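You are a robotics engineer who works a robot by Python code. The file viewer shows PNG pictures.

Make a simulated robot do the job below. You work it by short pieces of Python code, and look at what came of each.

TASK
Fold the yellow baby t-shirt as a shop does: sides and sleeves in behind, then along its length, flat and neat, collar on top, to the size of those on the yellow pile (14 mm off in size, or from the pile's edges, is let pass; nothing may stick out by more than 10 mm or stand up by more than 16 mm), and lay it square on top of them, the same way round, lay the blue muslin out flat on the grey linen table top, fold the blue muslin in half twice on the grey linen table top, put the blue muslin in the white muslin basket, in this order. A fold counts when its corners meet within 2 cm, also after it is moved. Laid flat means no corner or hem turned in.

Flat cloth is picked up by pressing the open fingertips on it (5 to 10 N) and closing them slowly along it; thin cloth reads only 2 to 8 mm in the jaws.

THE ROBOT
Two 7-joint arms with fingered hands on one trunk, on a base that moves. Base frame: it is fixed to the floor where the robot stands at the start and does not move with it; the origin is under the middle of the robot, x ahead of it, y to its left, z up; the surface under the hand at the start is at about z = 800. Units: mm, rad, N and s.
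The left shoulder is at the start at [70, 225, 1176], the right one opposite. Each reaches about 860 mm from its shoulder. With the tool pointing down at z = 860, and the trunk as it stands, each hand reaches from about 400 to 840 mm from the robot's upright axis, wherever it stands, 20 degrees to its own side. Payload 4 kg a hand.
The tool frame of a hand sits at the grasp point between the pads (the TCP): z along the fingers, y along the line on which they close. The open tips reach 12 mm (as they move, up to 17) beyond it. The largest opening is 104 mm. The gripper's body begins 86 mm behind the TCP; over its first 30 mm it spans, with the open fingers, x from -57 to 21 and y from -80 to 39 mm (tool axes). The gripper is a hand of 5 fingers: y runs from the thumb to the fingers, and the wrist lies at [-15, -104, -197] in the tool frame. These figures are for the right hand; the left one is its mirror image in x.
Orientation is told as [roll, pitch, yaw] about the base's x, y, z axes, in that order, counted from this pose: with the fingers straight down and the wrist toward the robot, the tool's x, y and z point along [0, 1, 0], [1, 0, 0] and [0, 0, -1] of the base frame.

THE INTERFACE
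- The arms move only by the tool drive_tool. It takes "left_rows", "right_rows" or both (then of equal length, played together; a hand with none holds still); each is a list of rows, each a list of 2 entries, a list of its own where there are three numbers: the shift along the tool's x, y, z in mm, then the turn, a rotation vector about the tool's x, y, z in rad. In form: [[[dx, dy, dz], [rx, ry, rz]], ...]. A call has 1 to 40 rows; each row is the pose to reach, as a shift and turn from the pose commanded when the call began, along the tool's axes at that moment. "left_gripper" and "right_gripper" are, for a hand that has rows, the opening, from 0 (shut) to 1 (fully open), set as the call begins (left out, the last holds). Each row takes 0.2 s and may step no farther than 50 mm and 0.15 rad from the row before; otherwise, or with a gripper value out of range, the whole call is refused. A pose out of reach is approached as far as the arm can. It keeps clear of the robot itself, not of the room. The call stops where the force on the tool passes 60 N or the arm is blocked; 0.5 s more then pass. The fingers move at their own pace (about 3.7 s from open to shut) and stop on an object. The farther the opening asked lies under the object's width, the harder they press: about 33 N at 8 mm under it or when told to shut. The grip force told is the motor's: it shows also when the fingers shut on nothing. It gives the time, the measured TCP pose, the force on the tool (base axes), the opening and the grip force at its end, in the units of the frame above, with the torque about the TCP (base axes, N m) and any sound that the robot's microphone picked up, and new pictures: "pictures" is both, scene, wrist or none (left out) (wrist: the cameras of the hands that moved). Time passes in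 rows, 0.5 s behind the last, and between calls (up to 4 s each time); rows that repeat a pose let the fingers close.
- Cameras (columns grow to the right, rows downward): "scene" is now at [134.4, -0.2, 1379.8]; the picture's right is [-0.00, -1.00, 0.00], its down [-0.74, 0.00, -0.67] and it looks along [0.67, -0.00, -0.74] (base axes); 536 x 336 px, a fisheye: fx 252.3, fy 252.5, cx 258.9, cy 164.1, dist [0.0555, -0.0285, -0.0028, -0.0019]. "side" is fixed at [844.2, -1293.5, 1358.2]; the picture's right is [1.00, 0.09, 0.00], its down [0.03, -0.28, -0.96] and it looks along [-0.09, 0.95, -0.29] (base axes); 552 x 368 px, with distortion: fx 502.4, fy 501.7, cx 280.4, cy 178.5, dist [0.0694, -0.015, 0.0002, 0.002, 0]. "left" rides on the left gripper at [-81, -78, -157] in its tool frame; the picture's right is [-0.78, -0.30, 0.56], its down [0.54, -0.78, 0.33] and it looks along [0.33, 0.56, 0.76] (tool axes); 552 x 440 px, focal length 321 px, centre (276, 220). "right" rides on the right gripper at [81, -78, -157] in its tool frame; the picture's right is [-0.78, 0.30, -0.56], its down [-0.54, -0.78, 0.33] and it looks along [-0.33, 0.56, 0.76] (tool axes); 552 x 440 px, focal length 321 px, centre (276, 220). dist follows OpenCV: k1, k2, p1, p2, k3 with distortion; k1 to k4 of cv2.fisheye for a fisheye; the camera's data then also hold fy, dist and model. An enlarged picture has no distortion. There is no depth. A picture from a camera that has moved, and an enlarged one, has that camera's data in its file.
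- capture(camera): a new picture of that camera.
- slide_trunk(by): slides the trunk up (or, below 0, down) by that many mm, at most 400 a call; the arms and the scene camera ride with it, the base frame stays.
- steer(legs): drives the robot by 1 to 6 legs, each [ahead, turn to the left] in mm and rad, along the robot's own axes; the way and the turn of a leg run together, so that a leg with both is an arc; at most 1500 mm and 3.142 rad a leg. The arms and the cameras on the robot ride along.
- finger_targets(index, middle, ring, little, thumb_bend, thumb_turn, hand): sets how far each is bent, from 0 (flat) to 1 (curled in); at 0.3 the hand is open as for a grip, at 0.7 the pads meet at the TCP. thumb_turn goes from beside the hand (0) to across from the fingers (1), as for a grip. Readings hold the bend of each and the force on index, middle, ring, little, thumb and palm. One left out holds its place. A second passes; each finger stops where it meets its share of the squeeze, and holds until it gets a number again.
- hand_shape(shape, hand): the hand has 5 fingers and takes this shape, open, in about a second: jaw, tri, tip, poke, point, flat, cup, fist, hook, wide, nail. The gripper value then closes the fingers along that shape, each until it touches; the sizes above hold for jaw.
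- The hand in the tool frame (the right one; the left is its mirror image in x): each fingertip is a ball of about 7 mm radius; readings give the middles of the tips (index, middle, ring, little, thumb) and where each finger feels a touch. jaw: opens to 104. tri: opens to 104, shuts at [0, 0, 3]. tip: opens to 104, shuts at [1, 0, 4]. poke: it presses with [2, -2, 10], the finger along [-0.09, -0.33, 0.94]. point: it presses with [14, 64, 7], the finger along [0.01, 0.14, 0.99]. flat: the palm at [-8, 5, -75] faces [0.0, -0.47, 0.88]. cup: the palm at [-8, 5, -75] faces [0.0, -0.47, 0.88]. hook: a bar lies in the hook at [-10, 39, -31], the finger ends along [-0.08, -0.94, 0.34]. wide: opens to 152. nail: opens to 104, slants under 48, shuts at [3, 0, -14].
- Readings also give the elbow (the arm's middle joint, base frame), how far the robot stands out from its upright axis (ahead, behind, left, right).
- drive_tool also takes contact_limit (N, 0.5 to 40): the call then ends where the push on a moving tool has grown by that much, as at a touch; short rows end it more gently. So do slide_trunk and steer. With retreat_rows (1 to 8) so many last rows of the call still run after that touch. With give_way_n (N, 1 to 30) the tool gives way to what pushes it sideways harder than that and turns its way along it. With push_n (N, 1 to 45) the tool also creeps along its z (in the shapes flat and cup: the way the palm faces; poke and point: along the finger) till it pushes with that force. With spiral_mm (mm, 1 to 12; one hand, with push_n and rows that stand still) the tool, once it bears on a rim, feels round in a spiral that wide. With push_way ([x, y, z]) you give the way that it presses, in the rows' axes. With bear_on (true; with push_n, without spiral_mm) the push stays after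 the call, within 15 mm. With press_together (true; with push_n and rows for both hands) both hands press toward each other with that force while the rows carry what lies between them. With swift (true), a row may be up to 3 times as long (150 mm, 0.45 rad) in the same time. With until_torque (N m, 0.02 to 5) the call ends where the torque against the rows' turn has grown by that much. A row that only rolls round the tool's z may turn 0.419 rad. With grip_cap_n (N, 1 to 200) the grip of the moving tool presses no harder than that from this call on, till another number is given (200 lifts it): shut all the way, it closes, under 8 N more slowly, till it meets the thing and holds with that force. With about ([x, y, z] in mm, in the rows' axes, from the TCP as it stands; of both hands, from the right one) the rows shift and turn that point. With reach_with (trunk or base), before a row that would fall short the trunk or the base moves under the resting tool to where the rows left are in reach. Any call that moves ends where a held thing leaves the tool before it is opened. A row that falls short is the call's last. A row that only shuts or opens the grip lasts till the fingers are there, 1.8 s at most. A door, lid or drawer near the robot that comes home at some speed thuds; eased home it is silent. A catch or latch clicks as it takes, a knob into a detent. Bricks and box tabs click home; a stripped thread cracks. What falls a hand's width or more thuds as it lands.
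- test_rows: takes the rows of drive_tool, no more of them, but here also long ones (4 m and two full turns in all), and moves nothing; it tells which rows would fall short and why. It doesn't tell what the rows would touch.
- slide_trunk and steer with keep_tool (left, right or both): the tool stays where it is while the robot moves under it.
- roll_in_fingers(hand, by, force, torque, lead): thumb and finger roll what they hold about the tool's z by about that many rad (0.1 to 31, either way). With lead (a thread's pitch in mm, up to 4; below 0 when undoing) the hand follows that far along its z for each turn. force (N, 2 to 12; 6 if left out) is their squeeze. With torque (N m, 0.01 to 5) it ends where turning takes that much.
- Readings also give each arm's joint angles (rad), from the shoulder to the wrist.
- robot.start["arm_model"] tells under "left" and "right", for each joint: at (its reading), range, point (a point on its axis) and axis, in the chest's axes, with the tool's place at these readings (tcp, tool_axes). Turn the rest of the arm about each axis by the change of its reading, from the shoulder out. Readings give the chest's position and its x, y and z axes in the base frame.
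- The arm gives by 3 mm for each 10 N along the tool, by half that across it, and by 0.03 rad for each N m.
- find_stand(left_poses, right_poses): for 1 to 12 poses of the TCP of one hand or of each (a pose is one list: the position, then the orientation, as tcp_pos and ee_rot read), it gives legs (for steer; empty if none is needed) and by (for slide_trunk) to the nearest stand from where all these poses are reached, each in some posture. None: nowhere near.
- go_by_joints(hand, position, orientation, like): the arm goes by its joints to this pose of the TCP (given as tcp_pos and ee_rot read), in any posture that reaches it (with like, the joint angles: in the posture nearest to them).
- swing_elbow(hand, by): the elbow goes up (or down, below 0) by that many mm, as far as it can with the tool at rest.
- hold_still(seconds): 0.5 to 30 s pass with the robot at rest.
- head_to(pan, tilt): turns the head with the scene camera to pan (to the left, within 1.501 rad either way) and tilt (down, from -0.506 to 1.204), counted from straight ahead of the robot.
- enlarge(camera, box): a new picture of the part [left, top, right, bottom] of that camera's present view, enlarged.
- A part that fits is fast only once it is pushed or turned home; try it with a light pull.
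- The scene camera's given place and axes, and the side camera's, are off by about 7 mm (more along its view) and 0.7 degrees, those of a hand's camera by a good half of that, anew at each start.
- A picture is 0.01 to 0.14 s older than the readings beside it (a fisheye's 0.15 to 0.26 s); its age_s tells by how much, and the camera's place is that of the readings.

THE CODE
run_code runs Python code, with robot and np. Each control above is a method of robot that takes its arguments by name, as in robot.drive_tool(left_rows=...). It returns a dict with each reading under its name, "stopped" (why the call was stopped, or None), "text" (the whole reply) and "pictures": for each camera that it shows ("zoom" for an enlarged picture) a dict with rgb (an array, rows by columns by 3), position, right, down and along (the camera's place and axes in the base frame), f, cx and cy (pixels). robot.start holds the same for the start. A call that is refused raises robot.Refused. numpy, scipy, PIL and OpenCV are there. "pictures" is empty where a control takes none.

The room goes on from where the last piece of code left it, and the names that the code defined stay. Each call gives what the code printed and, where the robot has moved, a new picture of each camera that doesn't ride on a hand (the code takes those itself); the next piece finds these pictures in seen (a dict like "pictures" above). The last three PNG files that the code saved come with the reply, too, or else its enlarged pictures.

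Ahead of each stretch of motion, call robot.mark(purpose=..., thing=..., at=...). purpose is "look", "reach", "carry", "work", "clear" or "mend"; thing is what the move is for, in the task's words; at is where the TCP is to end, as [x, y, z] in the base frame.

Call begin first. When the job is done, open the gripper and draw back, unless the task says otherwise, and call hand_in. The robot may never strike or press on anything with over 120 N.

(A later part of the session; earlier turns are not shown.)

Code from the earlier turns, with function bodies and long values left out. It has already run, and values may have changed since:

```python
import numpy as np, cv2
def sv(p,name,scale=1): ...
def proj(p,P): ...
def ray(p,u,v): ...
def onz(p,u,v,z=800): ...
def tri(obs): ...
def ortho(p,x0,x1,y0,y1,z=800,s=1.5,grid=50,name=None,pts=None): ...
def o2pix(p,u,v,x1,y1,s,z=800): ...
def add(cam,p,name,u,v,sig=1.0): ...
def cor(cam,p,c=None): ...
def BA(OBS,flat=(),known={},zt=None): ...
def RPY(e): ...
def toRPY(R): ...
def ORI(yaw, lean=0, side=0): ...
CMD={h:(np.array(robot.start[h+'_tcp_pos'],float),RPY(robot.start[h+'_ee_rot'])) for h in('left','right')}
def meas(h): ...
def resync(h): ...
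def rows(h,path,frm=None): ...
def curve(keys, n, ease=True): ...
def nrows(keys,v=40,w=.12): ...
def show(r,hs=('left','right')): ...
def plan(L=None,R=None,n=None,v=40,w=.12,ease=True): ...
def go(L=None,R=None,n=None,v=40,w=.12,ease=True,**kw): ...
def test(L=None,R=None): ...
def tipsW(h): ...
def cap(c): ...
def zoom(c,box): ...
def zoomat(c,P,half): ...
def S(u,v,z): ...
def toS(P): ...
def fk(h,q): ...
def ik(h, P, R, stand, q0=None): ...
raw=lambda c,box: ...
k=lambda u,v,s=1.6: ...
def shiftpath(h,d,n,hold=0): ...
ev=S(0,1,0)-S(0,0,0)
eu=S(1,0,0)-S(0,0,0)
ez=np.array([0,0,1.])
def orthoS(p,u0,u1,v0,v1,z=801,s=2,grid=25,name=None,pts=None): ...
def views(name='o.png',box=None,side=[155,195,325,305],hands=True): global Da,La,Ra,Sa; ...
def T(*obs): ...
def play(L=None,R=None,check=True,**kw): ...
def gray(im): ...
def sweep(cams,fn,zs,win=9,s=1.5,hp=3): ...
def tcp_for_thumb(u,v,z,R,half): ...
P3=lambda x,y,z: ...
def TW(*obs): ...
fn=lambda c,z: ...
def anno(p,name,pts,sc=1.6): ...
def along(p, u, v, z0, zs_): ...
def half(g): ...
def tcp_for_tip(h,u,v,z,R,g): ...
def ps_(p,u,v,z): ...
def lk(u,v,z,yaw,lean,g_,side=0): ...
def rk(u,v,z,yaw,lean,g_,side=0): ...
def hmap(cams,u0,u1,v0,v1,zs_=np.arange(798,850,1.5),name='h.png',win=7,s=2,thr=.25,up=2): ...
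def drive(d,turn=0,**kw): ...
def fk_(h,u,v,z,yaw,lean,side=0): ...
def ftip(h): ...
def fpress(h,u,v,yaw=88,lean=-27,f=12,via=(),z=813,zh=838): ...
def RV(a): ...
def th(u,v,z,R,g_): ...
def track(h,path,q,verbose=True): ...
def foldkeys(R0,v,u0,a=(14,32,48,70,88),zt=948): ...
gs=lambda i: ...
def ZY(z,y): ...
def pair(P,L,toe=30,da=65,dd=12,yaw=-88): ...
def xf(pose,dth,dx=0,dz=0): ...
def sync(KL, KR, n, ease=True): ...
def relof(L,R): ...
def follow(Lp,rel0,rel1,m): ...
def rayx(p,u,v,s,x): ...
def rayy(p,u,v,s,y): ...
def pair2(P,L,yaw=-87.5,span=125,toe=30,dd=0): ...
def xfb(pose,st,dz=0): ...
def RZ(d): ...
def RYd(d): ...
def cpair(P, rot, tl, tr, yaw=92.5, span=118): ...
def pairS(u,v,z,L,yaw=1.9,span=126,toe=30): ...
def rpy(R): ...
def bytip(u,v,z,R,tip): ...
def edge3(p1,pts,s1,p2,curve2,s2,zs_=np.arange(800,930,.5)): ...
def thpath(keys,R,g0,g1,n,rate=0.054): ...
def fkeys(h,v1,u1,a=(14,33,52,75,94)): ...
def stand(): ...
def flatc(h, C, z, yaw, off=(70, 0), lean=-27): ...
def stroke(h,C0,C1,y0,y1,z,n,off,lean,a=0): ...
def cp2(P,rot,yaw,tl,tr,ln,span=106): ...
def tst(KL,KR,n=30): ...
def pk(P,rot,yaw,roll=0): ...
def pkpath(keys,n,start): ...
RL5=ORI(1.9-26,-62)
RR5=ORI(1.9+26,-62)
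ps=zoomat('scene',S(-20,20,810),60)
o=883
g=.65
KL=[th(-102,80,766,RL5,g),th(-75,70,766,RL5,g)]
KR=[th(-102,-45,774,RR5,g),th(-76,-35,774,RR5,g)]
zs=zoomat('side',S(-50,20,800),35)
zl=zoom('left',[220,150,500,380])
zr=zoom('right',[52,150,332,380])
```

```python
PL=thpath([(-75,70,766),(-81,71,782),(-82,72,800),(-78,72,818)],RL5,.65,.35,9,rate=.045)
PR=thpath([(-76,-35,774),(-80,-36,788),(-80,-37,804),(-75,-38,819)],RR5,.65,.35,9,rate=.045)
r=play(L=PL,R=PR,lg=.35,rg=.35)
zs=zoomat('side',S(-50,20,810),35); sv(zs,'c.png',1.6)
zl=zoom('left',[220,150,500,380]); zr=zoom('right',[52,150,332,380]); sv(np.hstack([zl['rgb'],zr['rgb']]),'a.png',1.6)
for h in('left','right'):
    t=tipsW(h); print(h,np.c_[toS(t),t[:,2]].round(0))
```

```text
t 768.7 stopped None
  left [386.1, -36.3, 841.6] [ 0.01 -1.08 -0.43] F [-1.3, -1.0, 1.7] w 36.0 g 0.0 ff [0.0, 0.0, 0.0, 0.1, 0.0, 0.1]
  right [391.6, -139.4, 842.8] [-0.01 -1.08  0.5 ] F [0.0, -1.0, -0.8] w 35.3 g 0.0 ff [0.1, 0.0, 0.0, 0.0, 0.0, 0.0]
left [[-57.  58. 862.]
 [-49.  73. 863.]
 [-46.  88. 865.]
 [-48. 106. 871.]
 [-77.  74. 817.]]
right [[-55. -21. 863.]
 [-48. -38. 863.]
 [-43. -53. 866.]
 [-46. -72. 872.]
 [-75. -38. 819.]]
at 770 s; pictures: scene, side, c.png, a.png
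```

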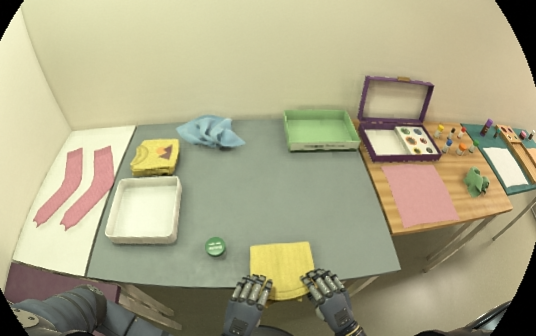

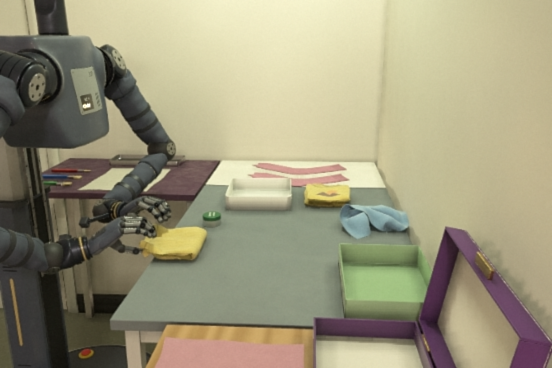

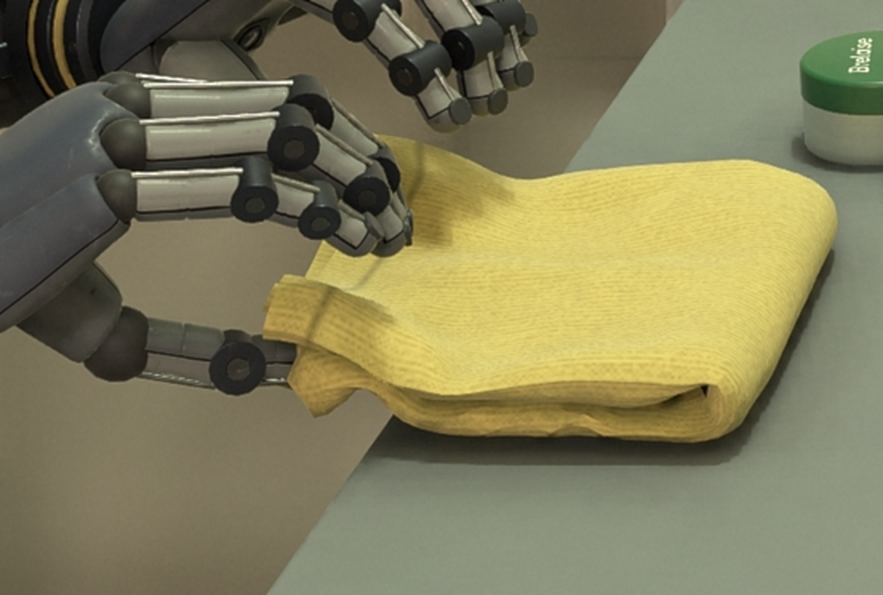

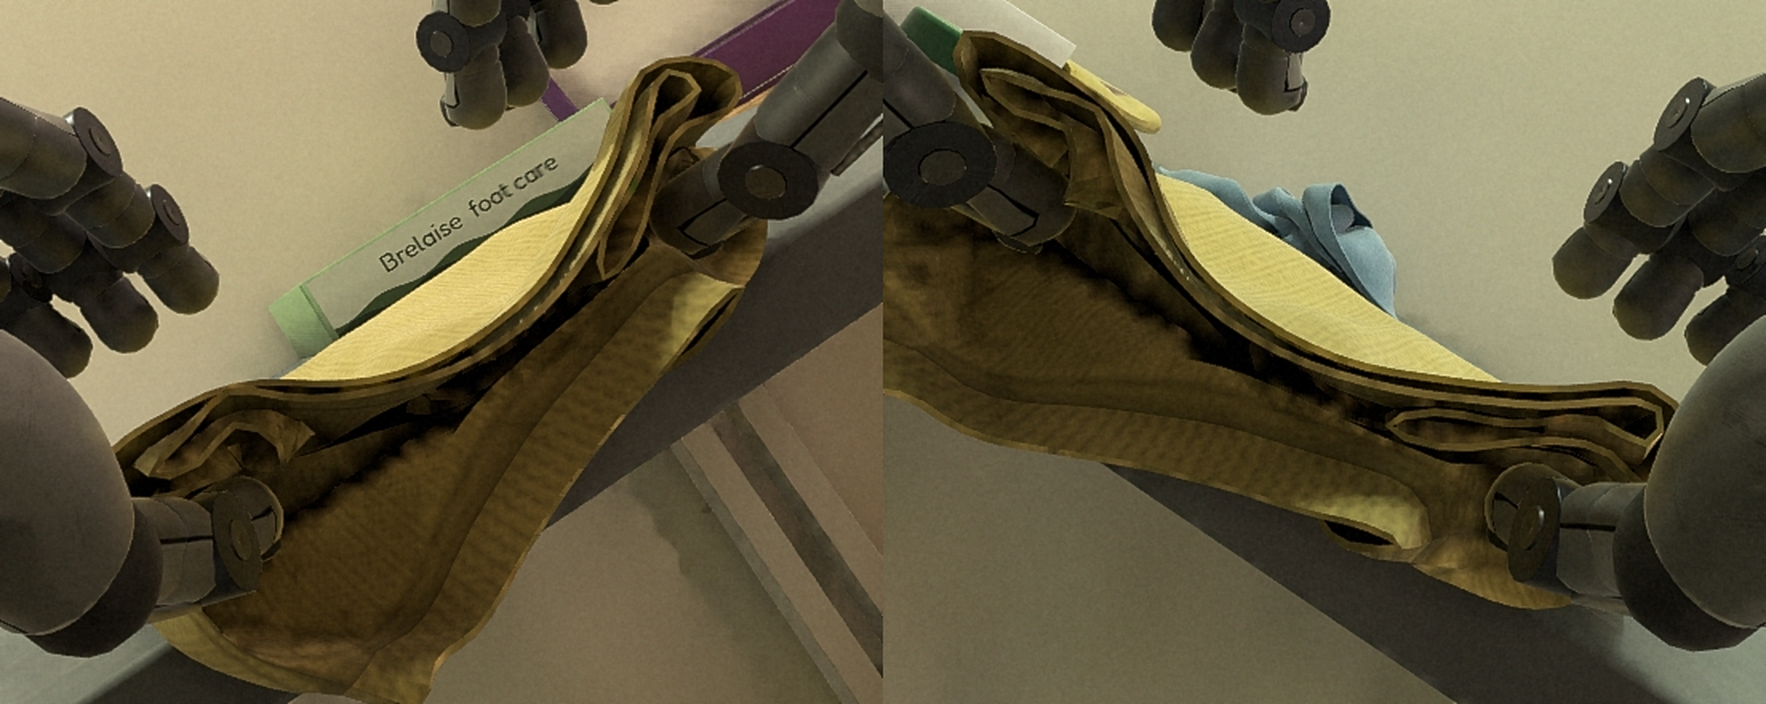

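```python
r=play(L=shiftpath('left',-1*eu-6*ez,4,3),lg=0,grip_cap_n=14)
pL,RL_=CMD['left']
KL=[(pL+4*eu+18*ez,RV(5)@RL_),(pL+16*eu+42*ez,RV(14)@RL_)]
KR=[th(-92,-40,816,RR5,.35),th(-112,-44,812,RR5,.35)]
r=play(**sync(KL,KR,6))
zs=zoomat('side',S(-50,20,820),38); sv(zs,'c.png',1.6)
pl=cap('left'); pr=cap('right'); sv(np.hstack([pl['rgb'],pr['rgb']]),'a.png',1.6)
```

```text
t 771.5 stopped None
  left [384.9, -36.8, 835.6] [ 0.   -1.09 -0.43] F [-0.3, -0.8, 2.8] w 0.0 g 13.3 ff [0.0, 0.0, 0.1, 0.1, 0.0, 0.0]
t 773.3 stopped None
  left [400.6, -36.0, 878.0] [-0.16 -0.86 -0.3 ] F [-0.6, -0.3, 0.9] w 0.0 g 13.6 ff [0.0, 0.0, 0.0, 0.0, 0.0, 0.0]
  right [354.7, -146.0, 836.2] [-0.01 -1.08  0.49] F [0.9, -1.8, 0.4] w 35.3 g 0.0 ff [0.0, 0.1, 0.0, 0.0, 0.1, 0.0]
at 774 s; pictures: scene, side, c.png, a.png
```

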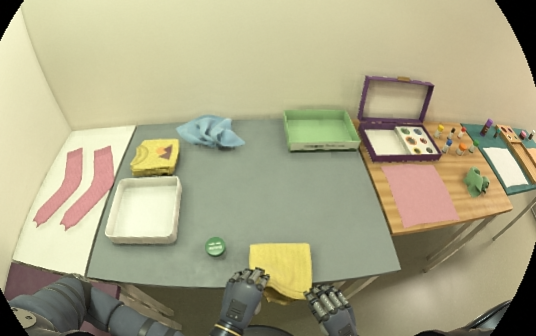

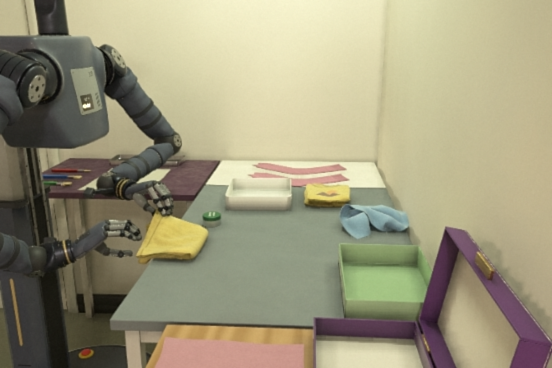

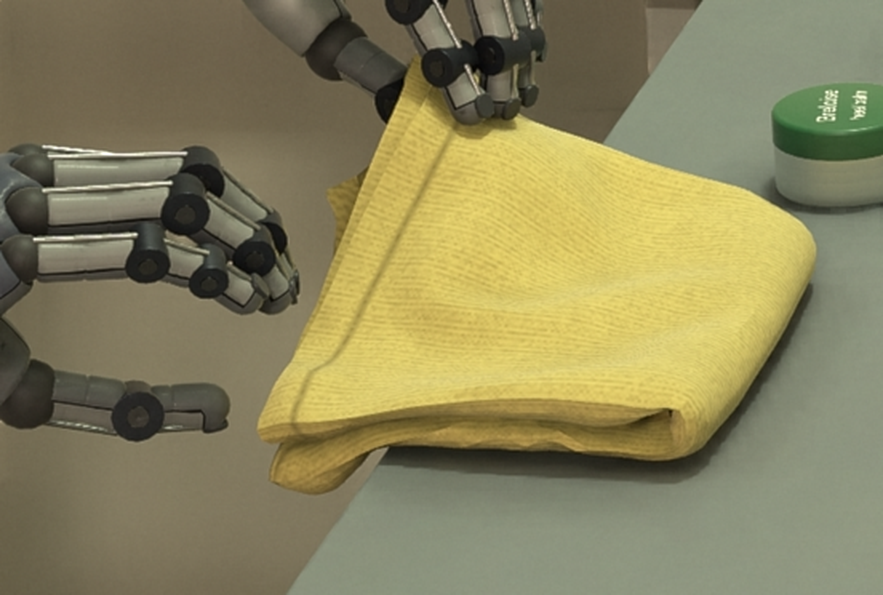

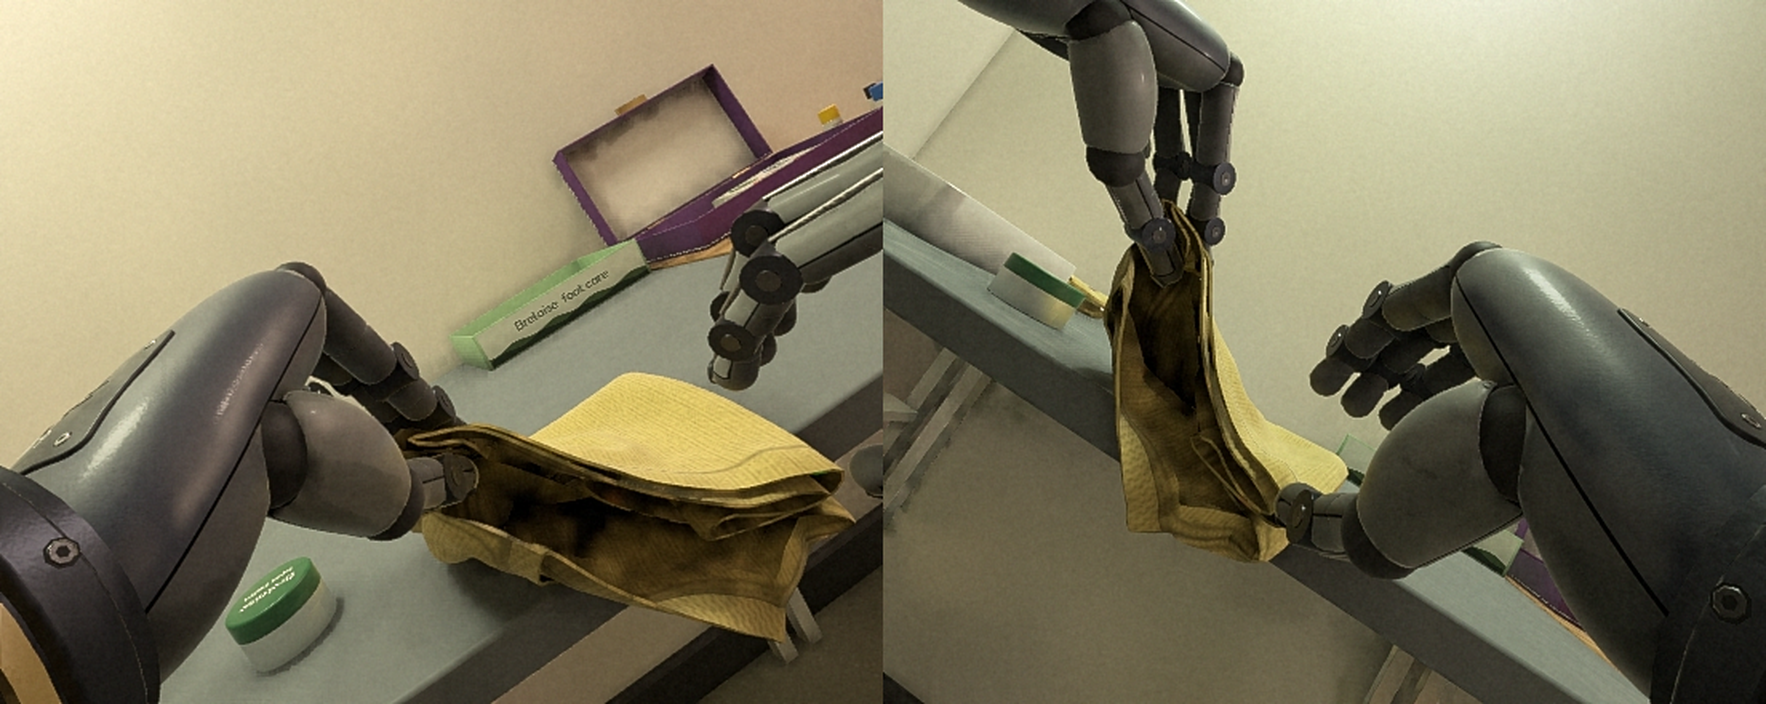

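```python
zl=zoom('left',[370,250,552,410]); zr=zoom('right',[120,220,302,380]); sv(np.hstack([zl['rgb'],zr['rgb']]),'a.png',1.7)
zr2=zoom('right',[110,100,290,280]); sv(zr2,'b.png',1.7)
```

```text
at 774 s; pictures: a.png, b.png
```

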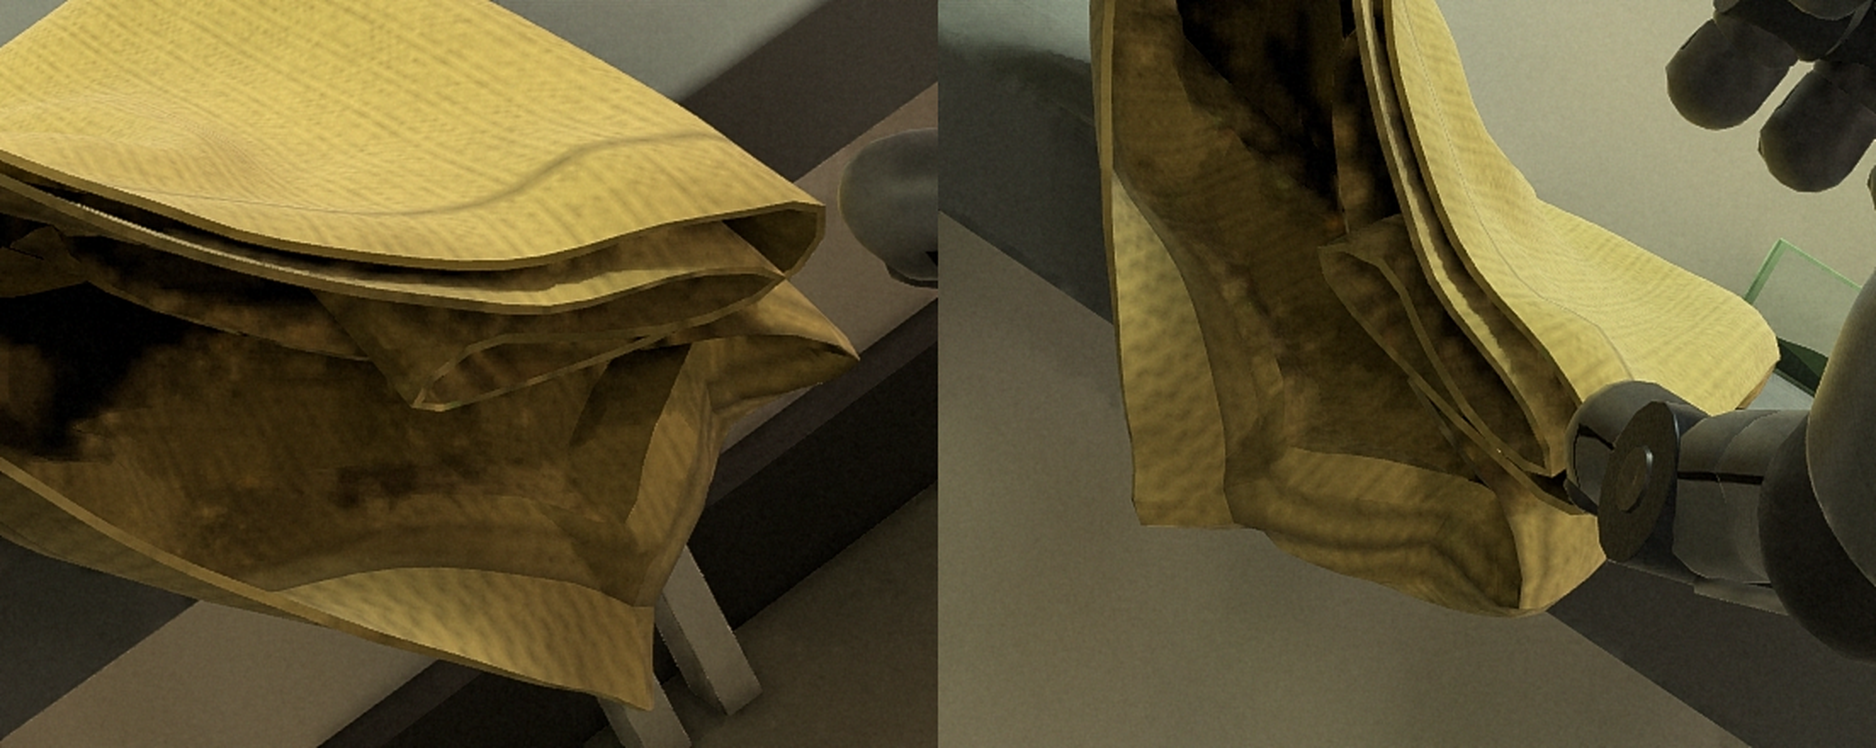

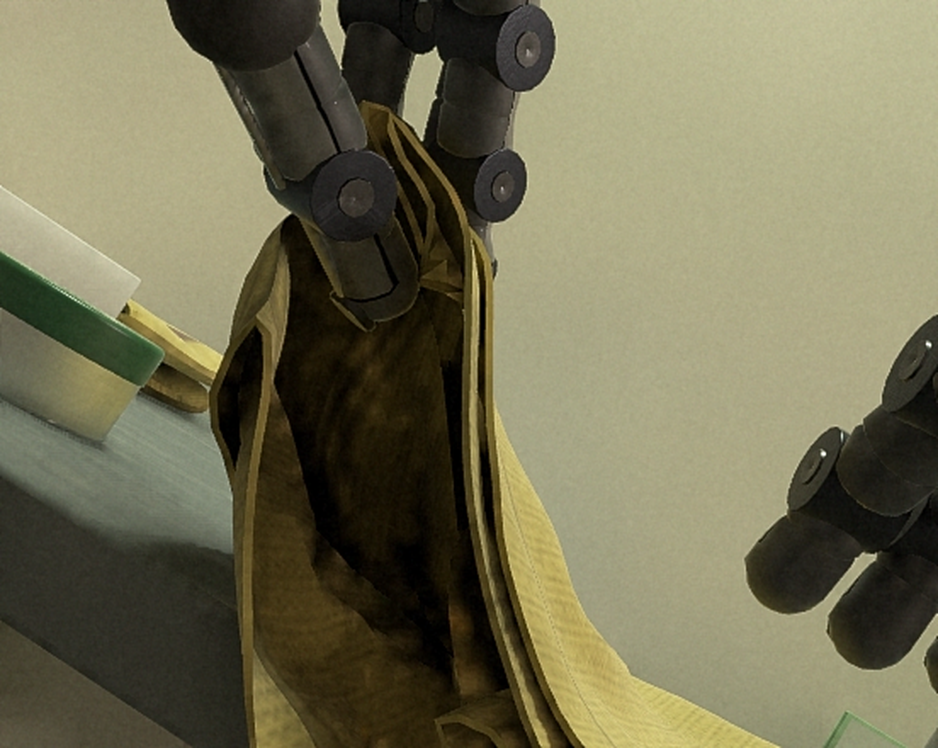

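```python
o=938
for nm,a,b in(('flap inner',(420,405),(1322,252)),('inner loop',(783,275),(1553,472)),('collar R',(651,708),(1140,523)),('seam',(645,605),(1232,520)),('sh',(858,358),(1525,610))):
    print(nm,T((zl,*a,1.7),(zr,b[0]-o,b[1],1.7)))
edge3(zl,[(500,388),(580,362),(660,340),(740,312)],1.7,zr,[(1325-o,280),(1360-o,330),(1420-o,392),(1490-o,460),(1560-o,505)],1.7,np.arange(770,850,.5))
edge3(zl,[(200,320),(280,342),(360,358)],1.7,zr,[(1180-o,50),(1250-o,140),(1330-o,230),(1400-o,350),(1460-o,440)],1.7,np.arange(770,850,.5))
print(np.c_[toS(tipsW('left')),tipsW('left')[:,2]].round(0))
```

```text
flap inner (array([-87.6,   6.7, 808.2]), array([0.7, 0.7]))
inner loop (array([-96.5, -36.6, 802. ]), array([0.8, 0.8]))
collar R (array([-99.1,   4.6, 769.5]), array([0.6, 0.6]))
seam (array([-92.5,  -3.9, 774. ]), array([0.6, 0.6]))
sh (array([-93.6, -42.6, 785. ]), array([1., 1.]))
(500, 388) [-87.  -3. 803.] 0.1
(580, 362) [-89. -13. 801.] 0.7
(660, 340) [-92. -21. 800.] 0.7
(740, 312) [-95. -30. 800.] 1.0
(200, 320) [-31.   9. 798.] 0.2
(280, 342) [-57.   8. 804.] 0.9
(360, 358) [-75.   6. 808.] 0.1
[[-50.  64. 878.]
 [-42.  76. 876.]
 [-42.  94. 873.]
 [-42. 112. 883.]
 [-58.  71. 866.]]
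at 774 s; pictures: none, as the robot has not moved
```

```python
KR=[th(-112,-34,793,RR5,.35),th(-98,-24,789,RR5,.35),th(-82,-17,790,RR5,.35),th(-83,-19,806,RR5,.35),th(-80,-22,826,RR5,.35),th(-70,-24,842,RR5,.35)]
robot.mark(purpose='mend',thing='yellow baby t-shirt right hem corner',at=KR[-1][0].tolist())
r=go(R=KR,n=13)
zs=zoomat('side',S(-50,20,830),38); sv(zs,'c.png',1.6)
pl=cap('left'); pr=cap('right'); sv(np.hstack([pl['rgb'],pr['rgb']]),'a.png',1.6)
```

```text
t 776.6 stopped None
  right [396.2, -125.3, 865.9] [-0.01 -1.08  0.5 ] F [-0.9, -2.2, -2.1] w 35.7 g 0.1 ff [0.0, 0.1, 0.1, 0.0, 0.0, 0.0]
at 778 s; pictures: scene, side, c.png, a.png
```

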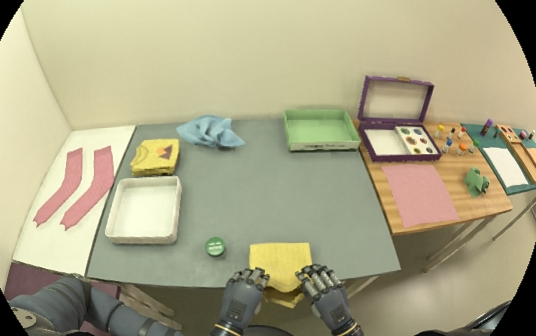

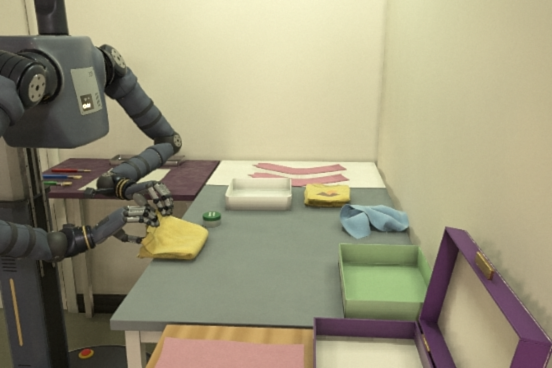

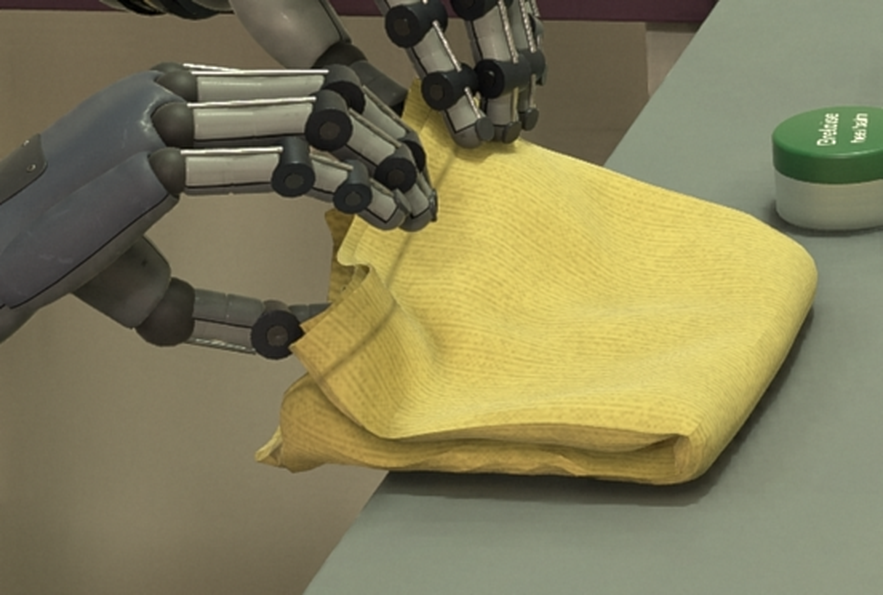

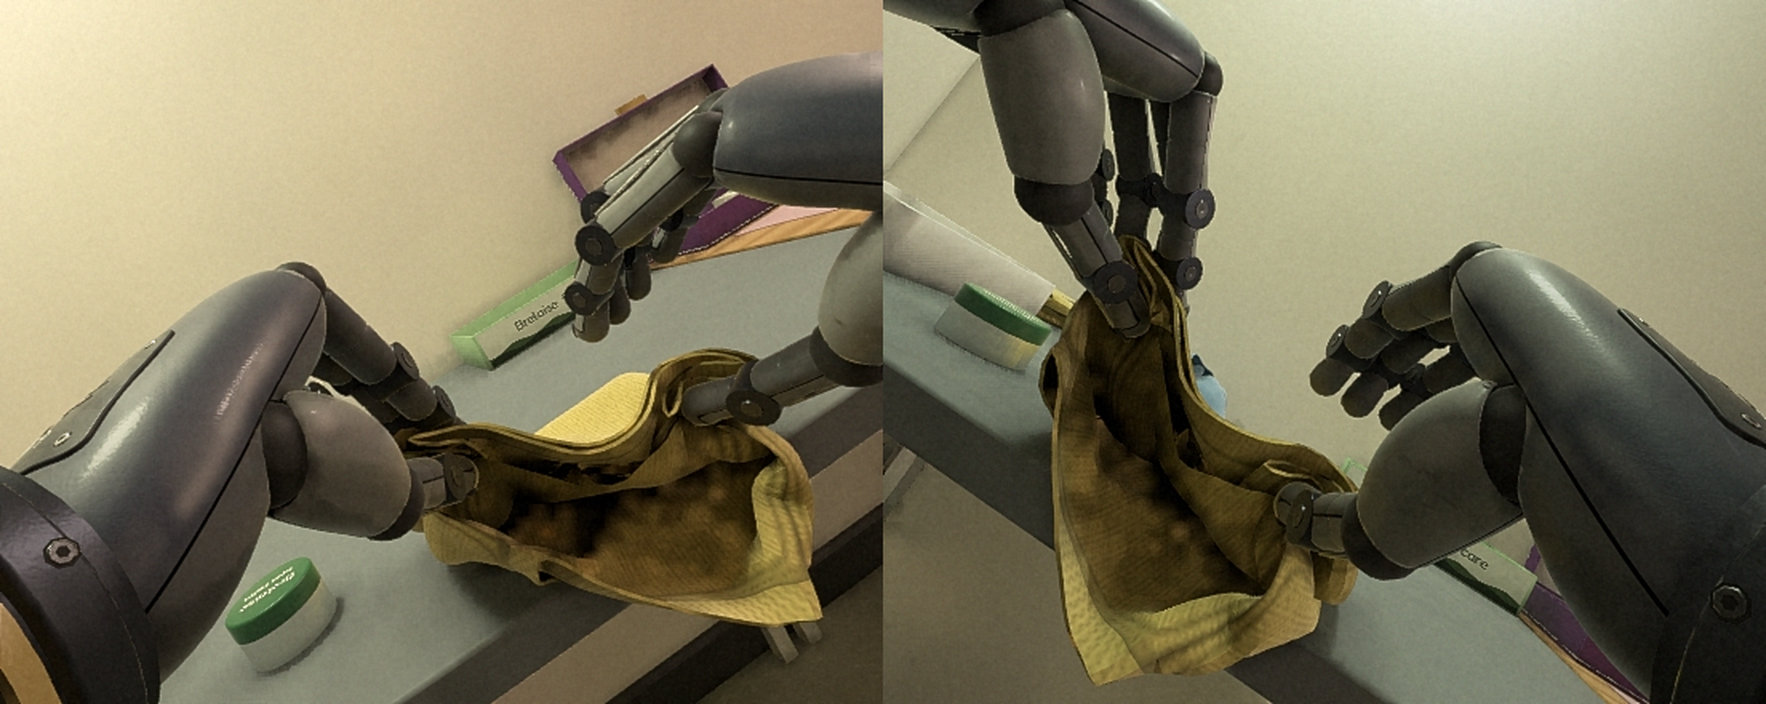

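```python
zl=zoom('left',[370,195,520,325]); zr=zoom('right',[170,245,320,385]); sv(np.hstack([zl['rgb'],zr['rgb']]),'a.png',1.7)
```

```text
at 778 s; pictures: a.png
```

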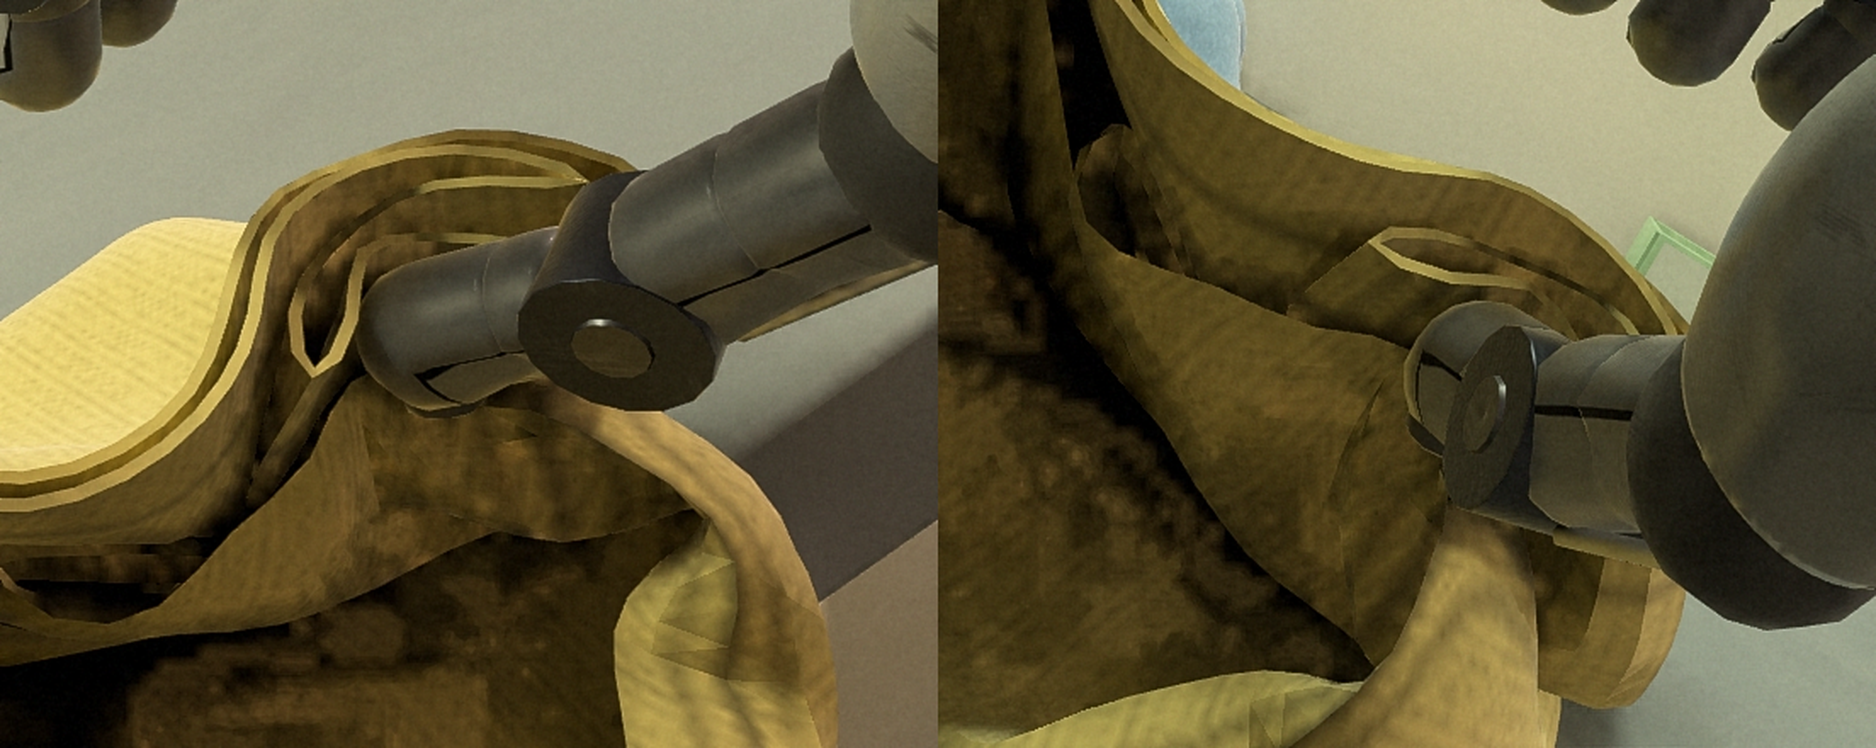

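```python
r=play(R=shiftpath('right',-8*eu-3*ez,4,3),rg=0,grip_cap_n=14)
r=play(L=shiftpath('left',[0,0,0],3),lg=.3)
pR,RR_=CMD['right']
KL=[th(-78,76,838,RL5,.35),th(-112,86,822,RL5,.35)]
KR=[(pR+4*eu+6*ez,RV(3)@RR_),(pR+10*eu+14*ez-4*ev,RV(8)@RR_)]
r=play(**sync(KL,KR,7),lg=.35)
zs=zoomat('side',S(-50,20,830),38); sv(zs,'c.png',1.6)
pl=cap('left'); pr=cap('right'); sv(np.hstack([pl['rgb'],pr['rgb']]),'a.png',1.6)
```

```text
t 779.8 stopped None
  right [387.8, -124.7, 862.8] [-0.01 -1.08  0.49] F [-0.2, -0.6, -0.9] w 0.0 g 0.0 ff [0.0, 0.1, 0.1, 0.0, 0.0, 0.0]
t 781.9 stopped None
  left [400.7, -36.1, 878.0] [-0.16 -0.86 -0.3 ] F [-0.7, -0.3, 1.0] w 30.8 g 0.1 ff [0.0, 0.0, 0.0, 0.1, 0.1, 0.0]
t 784.4 stopped None
  left [351.6, -23.5, 845.7] [ 0.   -1.08 -0.42] F [0.0, -1.8, 2.1] w 34.6 g 0.1 ff [0.0, 0.1, 0.1, 0.0, 0.0, 0.1]
  right [398.1, -128.2, 876.6] [ 0.11 -0.95  0.39] F [-0.5, -1.5, -0.4] w 0.0 g 2.9 ff [0.0, 0.0, 0.0, 0.1, 0.0, 0.0]
at 787 s; pictures: scene, side, c.png, a.png
```

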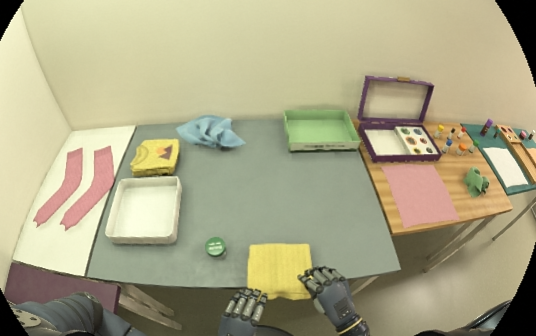

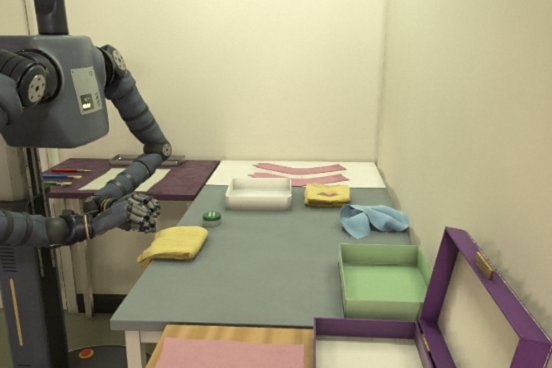

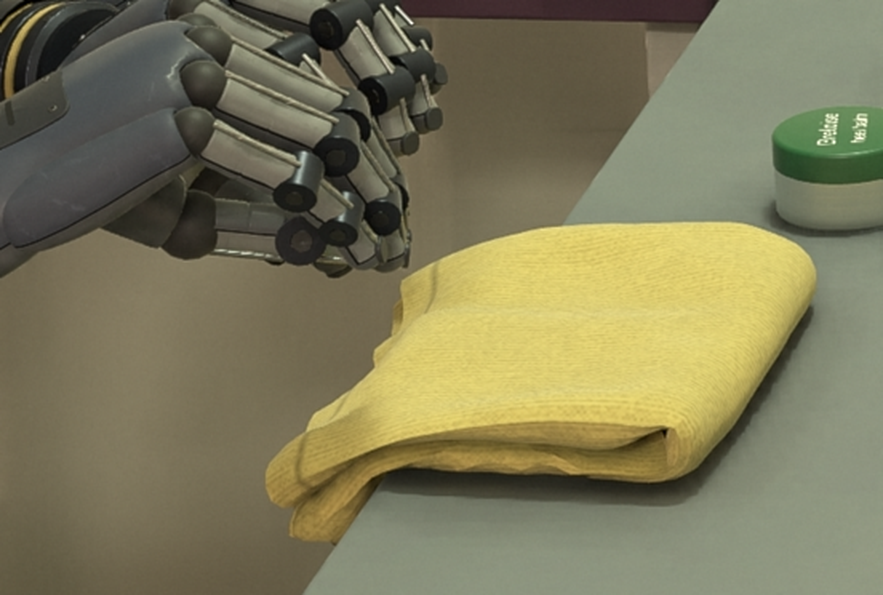

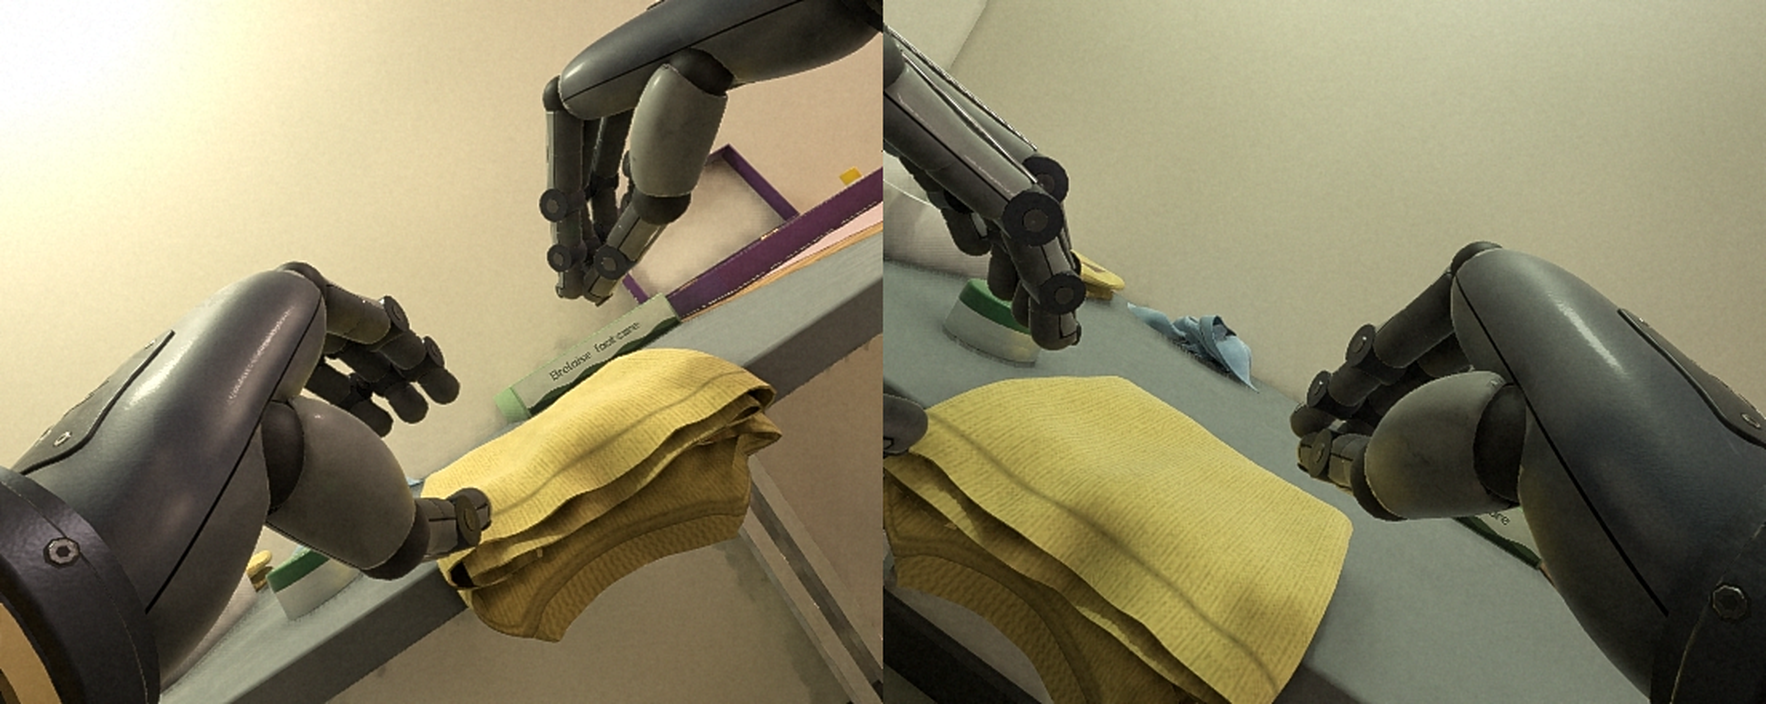

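```python
g=.6; RL5=ORI(1.9-31,-62); RR5=ORI(1.9+31,-62)
KL=[th(-128,88,805,RL5,.45),th(-124,86,772,RL5,g)]
KR=[th(-115,-38,835,RR5,.25),th(-124,-42,774,RR5,g)]
robot.mark(purpose='mend',thing='yellow baby t-shirt hem corners',at=KL[-1][0].tolist())
r=play(**sync(KL,KR,9),lg=g,rg=g)
zs=zoomat('side',S(-50,20,800),35); sv(zs,'c.png',1.6)
ps=zoomat('scene',S(-20,20,810),60); orthoS(ps,-140,110,-100,150,z=815,s=3,name='b.png')
zl=zoom('left',[220,130,500,360]); zr=zoom('right',[52,130,332,360]); sv(np.hstack([zl['rgb'],zr['rgb']]),'a.png',1.6)
```

```text
t 790.1 stopped None
  left [344.6, -27.9, 807.3] [-0.   -1.08 -0.5 ] F [-0.9, -1.3, 1.5] w 61.9 g 0.1 ff [0.1, 0.0, 0.0, 0.0, 0.0, 0.0]
  right [347.9, -140.5, 809.6] [-0.   -1.08  0.57] F [1.2, -1.3, -0.3] w 62.6 g 0.2 ff [0.0, 0.1, 0.1, 0.0, 0.0, 0.0]
at 790 s; pictures: scene, side, c.png, b.png, a.png
```

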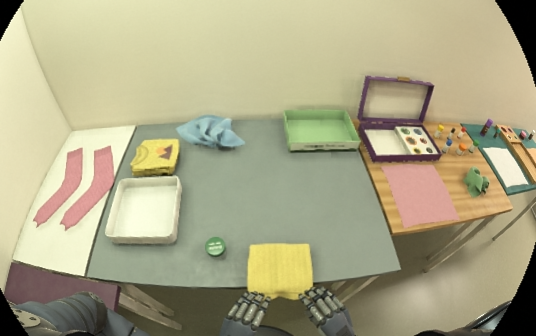

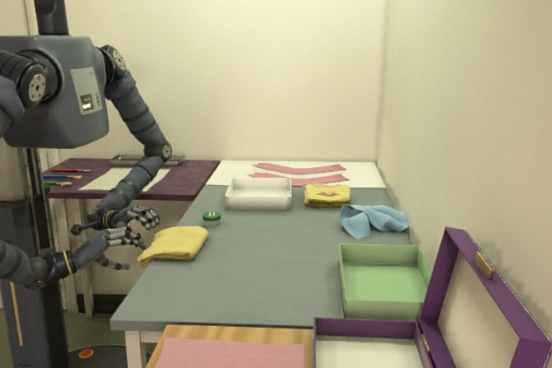

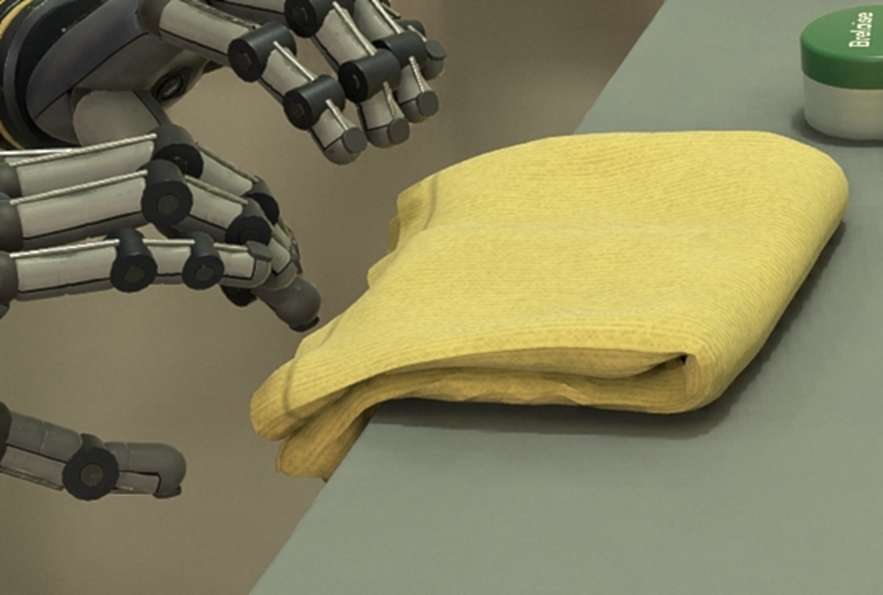

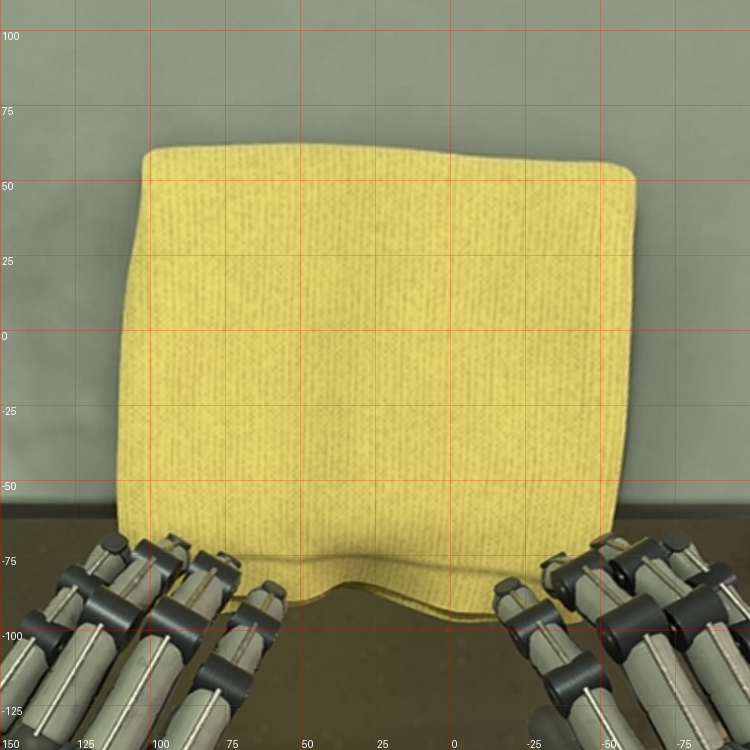

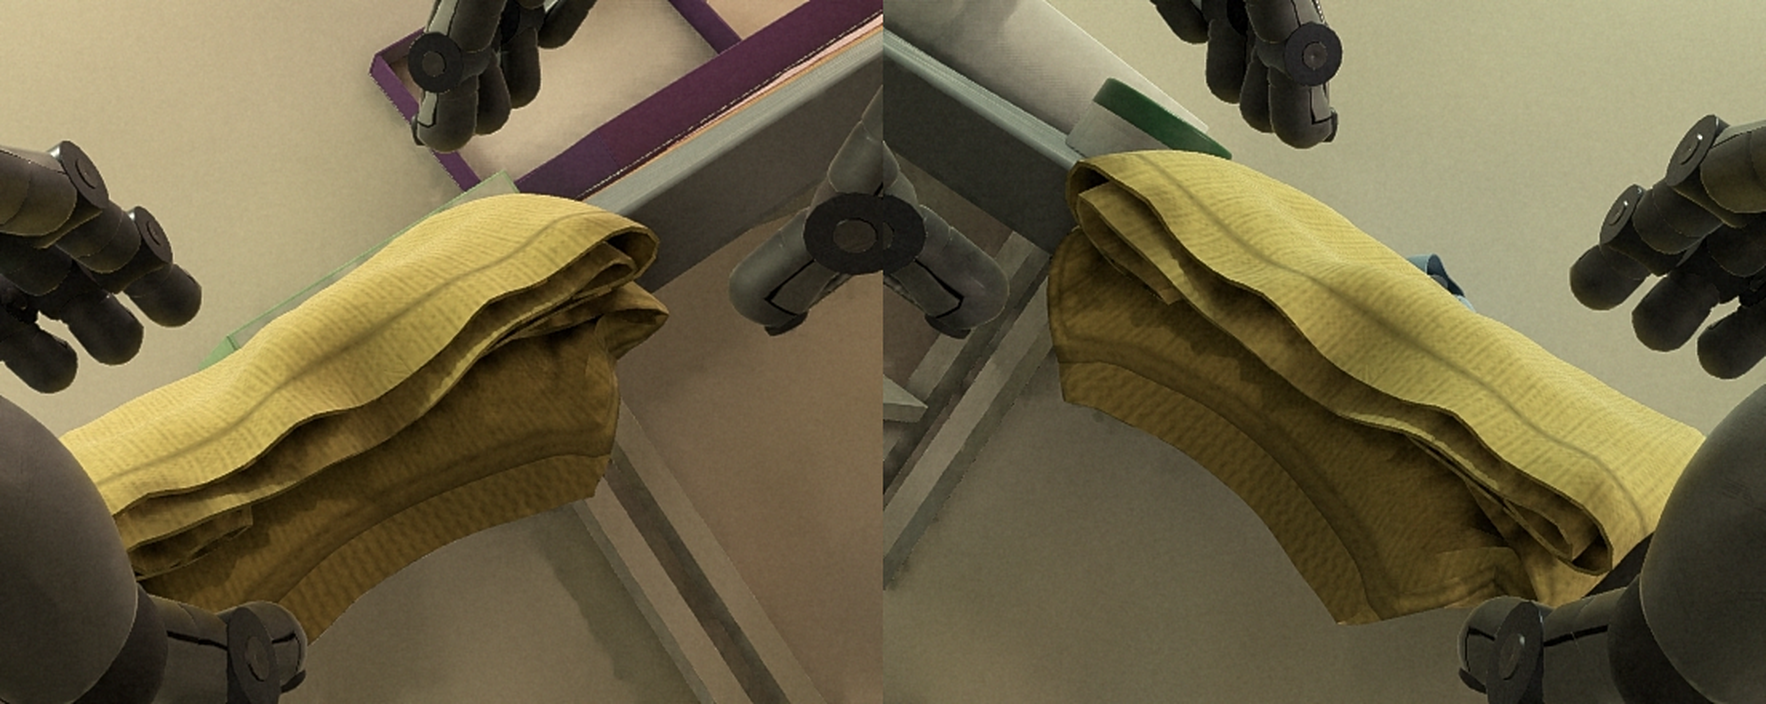

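```python
o=883
for nm,a,b in(('collar R',(594,495),(1338,623)),('seam L',(278,603),(1058,362)),('sh R',(668,315),(1555,605)),('hem R low',(655,250),(1608,568)),('innerR',(632,272),(1572,558)),('flapL',(251,528),(1170,303)),('flapL2',(250,508),(1184,296)),('flapR',(487,347),(1400,432)),('mid',(385,395),(1355,377))):
    print(nm,T((zl,*a,1.6),(zr,b[0]-o,b[1],1.6)))
edge3(zl,[(140,580),(180,565),(220,543)],1.6,zr,[(1072-o,205),(1095-o,245),(1130-o,275),(1165-o,303)],1.6,np.arange(750,830,.5))
```

```text
collar R (array([-76.6,  -4.9, 746.1]), array([0.5, 0.5]))
seam L (array([-96.4,  76.5, 766.7]), array([3.1, 3.1]))
sh R (array([-82.9, -44.7, 774.9]), array([2.4, 2.4]))
hem R low (array([-85.5, -50.4, 788.9]), array([1.3, 1.3]))
innerR (array([-84. , -42.7, 786.9]), array([0.8, 0.8]))
flapL (array([-80.1,  71.6, 784.8]), array([0.8, 0.8]))
flapL2 (array([-80.3,  69.4, 788.3]), array([0.5, 0.5]))
flapR (array([-90. ,   3. , 790.6]), array([0.2, 0.2]))
mid (array([-72.1,  24.8, 793.1]), array([0.8, 0.8]))
(140, 580) [-79.  99. 788.] 0.4
(180, 565) [-70.  89. 784.] 0.2
(220, 543) [-72.  79. 784.] 0.1
at 790 s; pictures: none, as the robot has not moved
```

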